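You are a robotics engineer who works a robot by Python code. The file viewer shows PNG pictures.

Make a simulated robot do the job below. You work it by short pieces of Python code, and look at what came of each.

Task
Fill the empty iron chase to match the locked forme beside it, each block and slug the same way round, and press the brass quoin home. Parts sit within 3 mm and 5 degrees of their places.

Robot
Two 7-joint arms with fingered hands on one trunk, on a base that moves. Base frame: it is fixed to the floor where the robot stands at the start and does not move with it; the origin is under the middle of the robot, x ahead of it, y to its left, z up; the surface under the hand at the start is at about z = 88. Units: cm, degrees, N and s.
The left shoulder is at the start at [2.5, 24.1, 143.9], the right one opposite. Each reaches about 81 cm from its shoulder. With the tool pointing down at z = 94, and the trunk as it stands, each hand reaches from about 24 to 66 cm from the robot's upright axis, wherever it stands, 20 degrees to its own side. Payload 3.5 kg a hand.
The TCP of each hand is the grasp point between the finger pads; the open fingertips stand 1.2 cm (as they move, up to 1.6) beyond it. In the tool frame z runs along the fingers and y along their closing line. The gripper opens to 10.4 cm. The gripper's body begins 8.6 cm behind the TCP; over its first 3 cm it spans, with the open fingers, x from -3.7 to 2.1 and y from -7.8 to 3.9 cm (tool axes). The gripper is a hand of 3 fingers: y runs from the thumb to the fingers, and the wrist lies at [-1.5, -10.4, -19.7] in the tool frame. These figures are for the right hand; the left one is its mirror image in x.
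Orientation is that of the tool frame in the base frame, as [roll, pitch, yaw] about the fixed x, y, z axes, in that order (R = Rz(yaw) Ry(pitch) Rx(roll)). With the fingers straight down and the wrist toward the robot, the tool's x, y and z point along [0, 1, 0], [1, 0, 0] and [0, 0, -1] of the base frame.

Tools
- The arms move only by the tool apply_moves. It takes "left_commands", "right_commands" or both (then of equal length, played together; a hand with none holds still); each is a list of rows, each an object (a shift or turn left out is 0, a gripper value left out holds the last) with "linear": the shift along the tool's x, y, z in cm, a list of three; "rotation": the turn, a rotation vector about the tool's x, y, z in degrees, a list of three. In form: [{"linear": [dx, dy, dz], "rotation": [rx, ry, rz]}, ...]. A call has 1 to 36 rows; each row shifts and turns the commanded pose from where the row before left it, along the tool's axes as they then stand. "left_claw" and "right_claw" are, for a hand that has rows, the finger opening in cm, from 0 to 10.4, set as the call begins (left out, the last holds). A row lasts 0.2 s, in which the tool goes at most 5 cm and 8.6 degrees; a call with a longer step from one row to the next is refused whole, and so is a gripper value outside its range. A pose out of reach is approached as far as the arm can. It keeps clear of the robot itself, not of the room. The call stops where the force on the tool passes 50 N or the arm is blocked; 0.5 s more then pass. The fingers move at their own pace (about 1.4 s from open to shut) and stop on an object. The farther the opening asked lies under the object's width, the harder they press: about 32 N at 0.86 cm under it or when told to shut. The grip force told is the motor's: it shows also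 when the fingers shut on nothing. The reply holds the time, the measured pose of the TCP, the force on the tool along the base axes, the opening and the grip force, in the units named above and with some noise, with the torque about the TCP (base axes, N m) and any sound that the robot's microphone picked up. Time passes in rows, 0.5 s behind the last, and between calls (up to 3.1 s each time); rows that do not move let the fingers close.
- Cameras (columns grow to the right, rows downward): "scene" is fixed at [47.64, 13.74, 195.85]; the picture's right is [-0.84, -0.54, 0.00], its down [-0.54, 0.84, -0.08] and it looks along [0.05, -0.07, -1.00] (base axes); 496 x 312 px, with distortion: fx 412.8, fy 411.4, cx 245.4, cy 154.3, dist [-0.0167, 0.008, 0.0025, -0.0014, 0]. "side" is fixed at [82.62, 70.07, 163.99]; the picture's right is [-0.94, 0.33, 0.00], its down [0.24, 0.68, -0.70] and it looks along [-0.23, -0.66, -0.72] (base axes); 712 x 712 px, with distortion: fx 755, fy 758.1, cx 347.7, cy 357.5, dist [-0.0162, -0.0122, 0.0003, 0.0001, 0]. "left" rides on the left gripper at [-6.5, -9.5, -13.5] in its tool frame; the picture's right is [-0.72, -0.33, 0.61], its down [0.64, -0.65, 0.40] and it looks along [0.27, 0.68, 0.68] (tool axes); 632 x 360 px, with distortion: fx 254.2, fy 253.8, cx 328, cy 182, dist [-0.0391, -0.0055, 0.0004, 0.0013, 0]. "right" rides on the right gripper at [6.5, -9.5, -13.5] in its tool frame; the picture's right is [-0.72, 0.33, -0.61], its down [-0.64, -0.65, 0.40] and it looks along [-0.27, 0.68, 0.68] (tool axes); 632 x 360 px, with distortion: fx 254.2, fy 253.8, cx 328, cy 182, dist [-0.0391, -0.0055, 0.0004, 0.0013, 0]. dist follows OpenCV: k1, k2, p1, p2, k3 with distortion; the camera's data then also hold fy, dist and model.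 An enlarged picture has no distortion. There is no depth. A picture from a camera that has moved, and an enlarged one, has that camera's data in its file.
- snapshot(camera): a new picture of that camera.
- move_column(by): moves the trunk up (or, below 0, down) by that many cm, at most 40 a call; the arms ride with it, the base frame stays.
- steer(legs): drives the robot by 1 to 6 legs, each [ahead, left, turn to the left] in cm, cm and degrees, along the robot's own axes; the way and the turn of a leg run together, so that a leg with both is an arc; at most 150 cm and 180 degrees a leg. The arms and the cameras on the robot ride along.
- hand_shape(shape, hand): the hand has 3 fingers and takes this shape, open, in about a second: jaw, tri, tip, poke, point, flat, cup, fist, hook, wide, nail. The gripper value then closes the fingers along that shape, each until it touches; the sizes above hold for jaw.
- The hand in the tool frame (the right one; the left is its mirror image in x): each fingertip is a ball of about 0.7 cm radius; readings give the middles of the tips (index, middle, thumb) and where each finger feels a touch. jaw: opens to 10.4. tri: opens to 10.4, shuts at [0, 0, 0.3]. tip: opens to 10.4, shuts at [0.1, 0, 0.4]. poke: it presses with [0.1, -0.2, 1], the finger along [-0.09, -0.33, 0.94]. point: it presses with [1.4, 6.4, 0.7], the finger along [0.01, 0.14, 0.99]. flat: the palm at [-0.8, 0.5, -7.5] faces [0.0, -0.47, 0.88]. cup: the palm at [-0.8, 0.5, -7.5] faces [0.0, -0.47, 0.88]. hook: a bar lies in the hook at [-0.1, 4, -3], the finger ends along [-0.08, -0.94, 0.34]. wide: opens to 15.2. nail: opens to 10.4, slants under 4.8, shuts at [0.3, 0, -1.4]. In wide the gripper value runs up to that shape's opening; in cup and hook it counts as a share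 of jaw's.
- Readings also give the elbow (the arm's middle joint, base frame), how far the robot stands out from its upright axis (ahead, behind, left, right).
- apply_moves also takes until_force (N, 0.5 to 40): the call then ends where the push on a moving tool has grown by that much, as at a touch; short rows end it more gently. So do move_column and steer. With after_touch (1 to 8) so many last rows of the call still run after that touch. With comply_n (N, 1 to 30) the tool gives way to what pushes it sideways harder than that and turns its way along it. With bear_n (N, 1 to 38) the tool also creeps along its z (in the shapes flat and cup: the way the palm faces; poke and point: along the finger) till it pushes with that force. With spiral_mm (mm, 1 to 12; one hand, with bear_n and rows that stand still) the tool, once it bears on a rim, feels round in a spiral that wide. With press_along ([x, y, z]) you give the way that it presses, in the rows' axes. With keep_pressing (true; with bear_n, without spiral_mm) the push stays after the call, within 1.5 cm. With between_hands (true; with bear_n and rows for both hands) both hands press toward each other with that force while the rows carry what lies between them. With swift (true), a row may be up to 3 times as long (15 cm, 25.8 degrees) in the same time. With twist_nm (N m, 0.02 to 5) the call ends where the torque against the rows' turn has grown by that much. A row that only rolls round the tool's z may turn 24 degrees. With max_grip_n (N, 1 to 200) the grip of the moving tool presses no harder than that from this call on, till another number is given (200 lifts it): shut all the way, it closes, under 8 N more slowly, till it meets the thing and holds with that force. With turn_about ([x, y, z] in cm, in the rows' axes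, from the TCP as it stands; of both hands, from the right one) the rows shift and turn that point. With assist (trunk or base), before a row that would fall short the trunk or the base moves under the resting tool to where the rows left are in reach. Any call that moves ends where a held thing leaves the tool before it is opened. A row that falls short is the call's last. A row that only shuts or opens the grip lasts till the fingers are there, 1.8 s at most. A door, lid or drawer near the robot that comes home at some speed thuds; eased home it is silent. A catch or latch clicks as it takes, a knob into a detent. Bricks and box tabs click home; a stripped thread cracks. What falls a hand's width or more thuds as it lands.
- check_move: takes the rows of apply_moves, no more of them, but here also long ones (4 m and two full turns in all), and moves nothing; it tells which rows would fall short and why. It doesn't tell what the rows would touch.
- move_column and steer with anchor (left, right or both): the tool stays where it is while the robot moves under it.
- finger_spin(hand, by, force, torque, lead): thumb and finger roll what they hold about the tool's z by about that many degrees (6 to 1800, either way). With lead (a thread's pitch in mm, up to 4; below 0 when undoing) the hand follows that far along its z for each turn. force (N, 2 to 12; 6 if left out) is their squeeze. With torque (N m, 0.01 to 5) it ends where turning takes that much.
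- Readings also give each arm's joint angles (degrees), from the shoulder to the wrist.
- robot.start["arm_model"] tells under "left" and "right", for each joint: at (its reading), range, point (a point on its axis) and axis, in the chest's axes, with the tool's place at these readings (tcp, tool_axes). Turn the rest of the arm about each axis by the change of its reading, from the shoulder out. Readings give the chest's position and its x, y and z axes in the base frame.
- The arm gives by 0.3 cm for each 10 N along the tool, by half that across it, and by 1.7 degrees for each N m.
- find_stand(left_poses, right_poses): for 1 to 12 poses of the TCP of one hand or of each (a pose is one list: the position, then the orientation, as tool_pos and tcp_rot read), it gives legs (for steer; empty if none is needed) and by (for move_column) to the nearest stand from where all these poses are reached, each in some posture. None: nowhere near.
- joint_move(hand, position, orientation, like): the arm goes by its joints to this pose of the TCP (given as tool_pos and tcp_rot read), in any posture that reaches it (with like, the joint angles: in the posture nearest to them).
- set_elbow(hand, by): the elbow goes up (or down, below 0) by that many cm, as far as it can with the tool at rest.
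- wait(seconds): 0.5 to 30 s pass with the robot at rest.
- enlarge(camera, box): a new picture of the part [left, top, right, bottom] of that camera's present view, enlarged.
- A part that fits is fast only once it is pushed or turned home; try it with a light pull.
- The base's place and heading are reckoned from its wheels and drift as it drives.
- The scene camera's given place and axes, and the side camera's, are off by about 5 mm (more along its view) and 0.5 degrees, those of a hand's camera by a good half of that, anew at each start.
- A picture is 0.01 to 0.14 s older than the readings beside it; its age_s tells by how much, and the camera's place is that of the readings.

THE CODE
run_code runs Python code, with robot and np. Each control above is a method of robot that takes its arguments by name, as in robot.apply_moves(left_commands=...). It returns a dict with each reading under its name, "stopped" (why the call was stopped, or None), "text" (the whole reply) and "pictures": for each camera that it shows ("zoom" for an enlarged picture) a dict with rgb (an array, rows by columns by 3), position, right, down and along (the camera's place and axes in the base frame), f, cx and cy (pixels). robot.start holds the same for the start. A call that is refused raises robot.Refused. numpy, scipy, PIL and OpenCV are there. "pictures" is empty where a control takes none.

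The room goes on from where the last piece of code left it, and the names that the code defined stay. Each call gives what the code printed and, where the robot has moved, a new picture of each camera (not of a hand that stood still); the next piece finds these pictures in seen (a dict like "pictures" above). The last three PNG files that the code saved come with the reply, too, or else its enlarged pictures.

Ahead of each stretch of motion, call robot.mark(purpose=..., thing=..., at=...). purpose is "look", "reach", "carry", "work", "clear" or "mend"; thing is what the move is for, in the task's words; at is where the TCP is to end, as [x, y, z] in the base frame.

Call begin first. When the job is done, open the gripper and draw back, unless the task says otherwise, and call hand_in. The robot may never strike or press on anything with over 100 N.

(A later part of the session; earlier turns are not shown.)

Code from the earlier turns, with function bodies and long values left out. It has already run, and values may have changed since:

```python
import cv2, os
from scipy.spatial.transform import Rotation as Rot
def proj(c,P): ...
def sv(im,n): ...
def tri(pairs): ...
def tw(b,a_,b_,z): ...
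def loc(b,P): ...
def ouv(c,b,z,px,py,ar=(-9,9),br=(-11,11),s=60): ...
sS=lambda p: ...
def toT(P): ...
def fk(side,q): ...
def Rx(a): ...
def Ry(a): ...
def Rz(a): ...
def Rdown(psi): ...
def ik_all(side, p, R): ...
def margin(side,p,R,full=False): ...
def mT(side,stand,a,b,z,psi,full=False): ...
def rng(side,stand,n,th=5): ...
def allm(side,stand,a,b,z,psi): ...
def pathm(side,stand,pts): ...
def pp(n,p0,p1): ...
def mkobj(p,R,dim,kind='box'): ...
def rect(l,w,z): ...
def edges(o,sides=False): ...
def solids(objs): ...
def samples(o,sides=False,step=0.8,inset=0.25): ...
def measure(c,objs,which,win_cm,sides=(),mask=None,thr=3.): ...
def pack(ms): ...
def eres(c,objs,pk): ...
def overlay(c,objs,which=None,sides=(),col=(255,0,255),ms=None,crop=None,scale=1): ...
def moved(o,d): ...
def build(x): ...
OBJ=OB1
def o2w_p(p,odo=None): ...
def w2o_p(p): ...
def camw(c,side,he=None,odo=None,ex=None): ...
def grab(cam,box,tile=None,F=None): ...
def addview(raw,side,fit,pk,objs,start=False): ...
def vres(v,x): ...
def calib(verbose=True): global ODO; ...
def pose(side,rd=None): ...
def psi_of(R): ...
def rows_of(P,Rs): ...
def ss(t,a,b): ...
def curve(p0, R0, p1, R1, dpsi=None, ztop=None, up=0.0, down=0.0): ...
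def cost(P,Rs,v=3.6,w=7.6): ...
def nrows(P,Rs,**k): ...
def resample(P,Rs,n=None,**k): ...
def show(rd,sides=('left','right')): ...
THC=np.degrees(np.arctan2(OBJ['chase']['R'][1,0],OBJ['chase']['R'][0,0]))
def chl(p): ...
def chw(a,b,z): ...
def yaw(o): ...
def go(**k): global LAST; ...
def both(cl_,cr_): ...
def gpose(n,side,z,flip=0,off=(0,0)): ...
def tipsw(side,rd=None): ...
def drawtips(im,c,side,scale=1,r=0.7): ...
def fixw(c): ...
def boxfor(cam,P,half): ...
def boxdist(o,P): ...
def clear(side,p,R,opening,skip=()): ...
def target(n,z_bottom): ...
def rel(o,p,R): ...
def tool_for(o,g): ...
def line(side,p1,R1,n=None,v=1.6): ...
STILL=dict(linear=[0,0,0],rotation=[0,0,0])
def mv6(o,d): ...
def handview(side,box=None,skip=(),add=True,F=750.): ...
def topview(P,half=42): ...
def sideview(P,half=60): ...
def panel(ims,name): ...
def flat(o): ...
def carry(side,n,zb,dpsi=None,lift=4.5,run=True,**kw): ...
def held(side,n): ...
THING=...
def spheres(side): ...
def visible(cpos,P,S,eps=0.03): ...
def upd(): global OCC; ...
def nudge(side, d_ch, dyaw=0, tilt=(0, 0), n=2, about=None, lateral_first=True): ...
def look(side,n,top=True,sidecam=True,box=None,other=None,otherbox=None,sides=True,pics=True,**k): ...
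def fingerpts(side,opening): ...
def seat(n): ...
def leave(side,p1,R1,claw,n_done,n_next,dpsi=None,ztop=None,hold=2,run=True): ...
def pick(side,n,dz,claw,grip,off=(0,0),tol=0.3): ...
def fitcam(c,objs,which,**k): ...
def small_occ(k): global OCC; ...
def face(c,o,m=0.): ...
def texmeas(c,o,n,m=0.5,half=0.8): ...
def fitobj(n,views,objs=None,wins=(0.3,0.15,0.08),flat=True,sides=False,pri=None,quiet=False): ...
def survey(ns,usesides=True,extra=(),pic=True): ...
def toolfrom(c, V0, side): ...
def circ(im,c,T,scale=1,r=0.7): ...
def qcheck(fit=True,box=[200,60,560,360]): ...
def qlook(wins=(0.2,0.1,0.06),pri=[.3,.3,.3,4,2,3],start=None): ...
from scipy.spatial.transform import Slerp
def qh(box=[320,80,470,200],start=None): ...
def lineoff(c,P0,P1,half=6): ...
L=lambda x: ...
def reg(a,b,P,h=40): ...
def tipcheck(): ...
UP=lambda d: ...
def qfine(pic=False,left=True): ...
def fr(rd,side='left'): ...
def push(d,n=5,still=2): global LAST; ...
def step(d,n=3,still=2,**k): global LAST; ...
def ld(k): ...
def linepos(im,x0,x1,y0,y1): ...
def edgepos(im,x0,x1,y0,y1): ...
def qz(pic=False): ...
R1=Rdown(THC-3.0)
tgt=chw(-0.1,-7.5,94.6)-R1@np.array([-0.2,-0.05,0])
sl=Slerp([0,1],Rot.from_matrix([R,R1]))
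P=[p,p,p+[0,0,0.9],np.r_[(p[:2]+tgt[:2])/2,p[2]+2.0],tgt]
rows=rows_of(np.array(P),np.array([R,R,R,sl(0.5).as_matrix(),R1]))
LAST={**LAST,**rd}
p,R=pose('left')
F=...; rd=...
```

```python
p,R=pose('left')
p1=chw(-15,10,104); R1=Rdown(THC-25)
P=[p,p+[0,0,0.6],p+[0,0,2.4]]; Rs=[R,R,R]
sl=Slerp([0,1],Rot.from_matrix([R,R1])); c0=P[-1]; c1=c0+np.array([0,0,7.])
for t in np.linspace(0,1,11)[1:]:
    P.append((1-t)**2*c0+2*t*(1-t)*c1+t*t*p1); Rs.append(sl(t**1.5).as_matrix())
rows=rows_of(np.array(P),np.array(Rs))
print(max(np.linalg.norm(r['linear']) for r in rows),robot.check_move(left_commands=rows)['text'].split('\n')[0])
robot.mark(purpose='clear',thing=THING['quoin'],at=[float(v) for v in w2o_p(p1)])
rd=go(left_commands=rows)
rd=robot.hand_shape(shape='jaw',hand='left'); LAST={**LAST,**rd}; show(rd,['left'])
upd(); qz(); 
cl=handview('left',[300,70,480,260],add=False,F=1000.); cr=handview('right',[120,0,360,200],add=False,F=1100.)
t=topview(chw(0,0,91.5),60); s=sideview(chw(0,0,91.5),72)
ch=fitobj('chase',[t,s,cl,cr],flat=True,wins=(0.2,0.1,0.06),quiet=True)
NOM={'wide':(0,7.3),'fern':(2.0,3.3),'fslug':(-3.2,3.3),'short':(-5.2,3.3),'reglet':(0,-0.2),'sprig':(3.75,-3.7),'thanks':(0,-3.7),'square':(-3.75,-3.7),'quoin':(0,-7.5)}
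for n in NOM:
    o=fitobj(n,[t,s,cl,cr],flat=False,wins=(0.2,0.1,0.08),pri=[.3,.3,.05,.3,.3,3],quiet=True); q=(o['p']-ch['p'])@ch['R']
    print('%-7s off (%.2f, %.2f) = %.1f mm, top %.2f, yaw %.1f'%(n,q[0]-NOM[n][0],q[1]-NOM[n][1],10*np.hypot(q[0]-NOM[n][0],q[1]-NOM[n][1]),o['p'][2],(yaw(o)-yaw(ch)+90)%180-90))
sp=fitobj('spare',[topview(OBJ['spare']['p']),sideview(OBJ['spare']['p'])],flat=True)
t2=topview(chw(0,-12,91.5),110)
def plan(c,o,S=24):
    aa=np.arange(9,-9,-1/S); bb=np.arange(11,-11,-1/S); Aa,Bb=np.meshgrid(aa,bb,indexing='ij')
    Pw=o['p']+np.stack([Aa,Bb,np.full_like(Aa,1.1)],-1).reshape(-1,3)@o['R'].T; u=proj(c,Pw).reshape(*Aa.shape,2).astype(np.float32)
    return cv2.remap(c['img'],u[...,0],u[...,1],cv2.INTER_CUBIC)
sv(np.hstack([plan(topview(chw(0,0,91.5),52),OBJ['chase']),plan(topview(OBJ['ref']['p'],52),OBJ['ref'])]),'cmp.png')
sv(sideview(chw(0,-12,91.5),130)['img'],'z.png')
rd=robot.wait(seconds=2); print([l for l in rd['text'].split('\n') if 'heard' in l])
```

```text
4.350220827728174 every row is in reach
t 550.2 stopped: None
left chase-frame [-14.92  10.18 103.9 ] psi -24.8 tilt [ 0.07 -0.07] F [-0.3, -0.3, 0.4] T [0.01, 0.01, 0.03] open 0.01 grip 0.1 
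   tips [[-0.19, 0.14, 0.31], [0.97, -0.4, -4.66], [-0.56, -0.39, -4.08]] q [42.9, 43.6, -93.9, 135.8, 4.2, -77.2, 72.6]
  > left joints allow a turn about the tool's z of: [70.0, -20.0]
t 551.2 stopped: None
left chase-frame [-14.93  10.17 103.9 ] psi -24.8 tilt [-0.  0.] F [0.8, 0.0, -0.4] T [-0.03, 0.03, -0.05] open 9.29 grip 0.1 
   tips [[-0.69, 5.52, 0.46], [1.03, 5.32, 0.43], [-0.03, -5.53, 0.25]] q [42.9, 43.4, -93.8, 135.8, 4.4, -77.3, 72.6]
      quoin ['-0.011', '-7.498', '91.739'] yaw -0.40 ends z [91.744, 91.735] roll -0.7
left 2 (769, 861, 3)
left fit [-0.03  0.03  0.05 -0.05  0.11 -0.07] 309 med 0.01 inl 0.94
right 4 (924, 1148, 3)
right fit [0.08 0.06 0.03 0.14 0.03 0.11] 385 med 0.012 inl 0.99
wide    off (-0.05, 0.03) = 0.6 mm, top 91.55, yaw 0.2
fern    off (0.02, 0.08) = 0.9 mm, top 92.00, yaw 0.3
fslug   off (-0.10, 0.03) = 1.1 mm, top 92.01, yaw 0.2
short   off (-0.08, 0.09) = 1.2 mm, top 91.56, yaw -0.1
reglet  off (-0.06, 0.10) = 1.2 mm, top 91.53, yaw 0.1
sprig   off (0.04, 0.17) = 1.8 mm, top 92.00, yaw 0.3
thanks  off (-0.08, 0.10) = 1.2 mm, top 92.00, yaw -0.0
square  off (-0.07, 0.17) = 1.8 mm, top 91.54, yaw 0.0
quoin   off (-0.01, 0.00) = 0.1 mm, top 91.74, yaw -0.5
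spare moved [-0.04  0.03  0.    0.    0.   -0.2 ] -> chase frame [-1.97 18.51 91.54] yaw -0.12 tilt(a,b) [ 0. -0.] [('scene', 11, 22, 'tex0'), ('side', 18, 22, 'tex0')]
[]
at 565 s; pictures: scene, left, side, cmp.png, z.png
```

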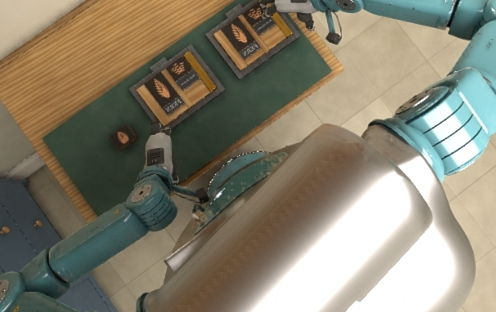

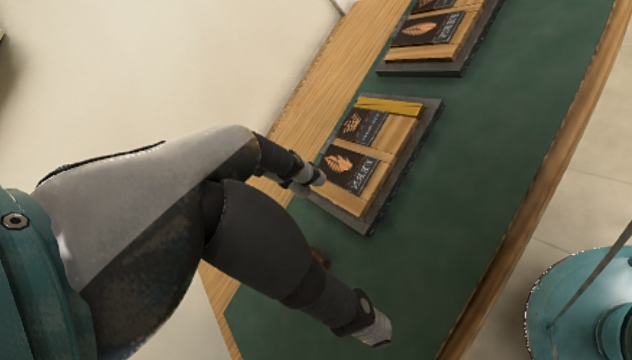

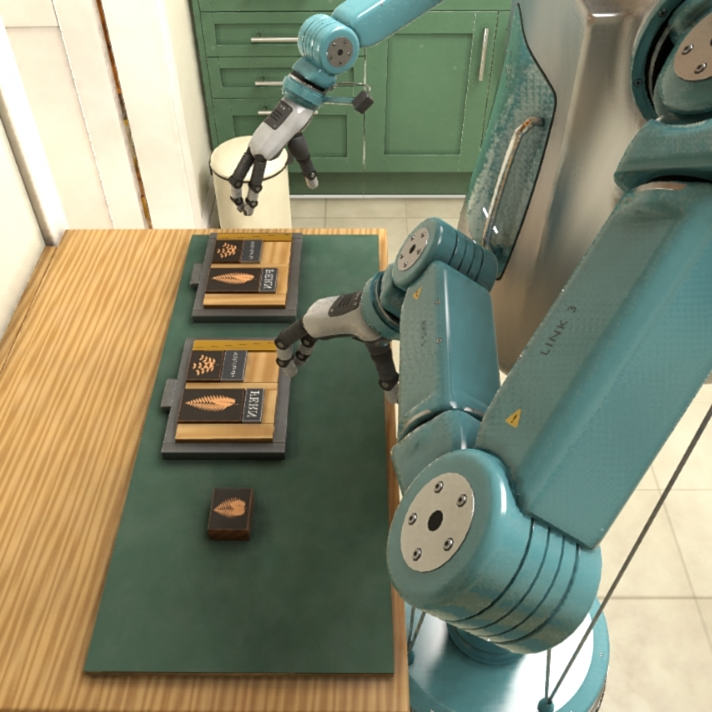

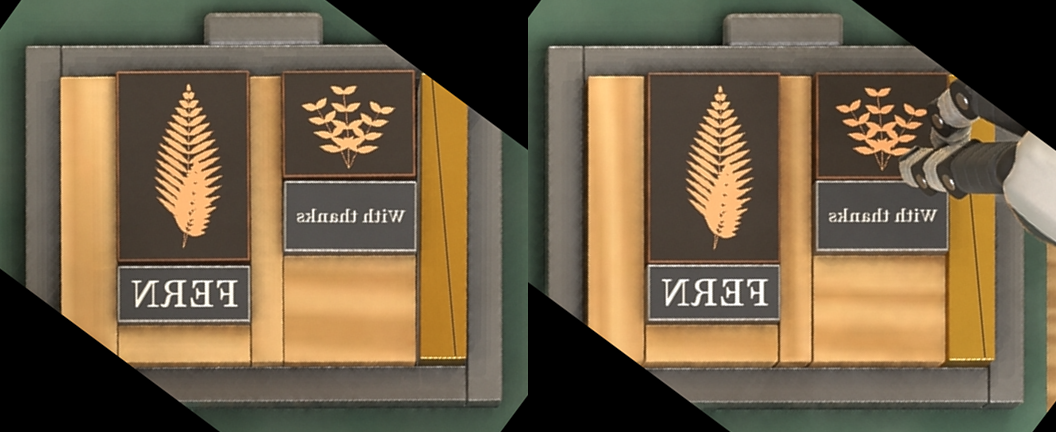

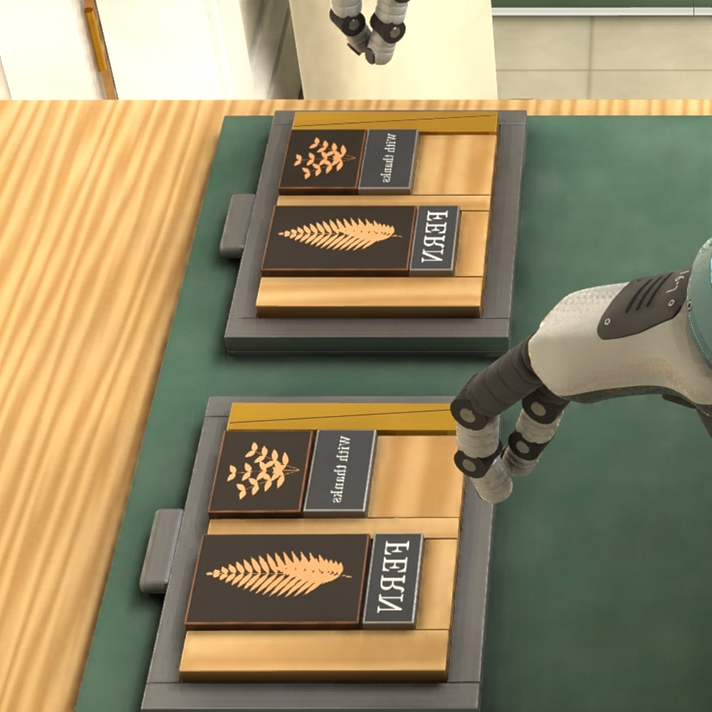

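Request:
hand_in()

```text
Handed in.
```

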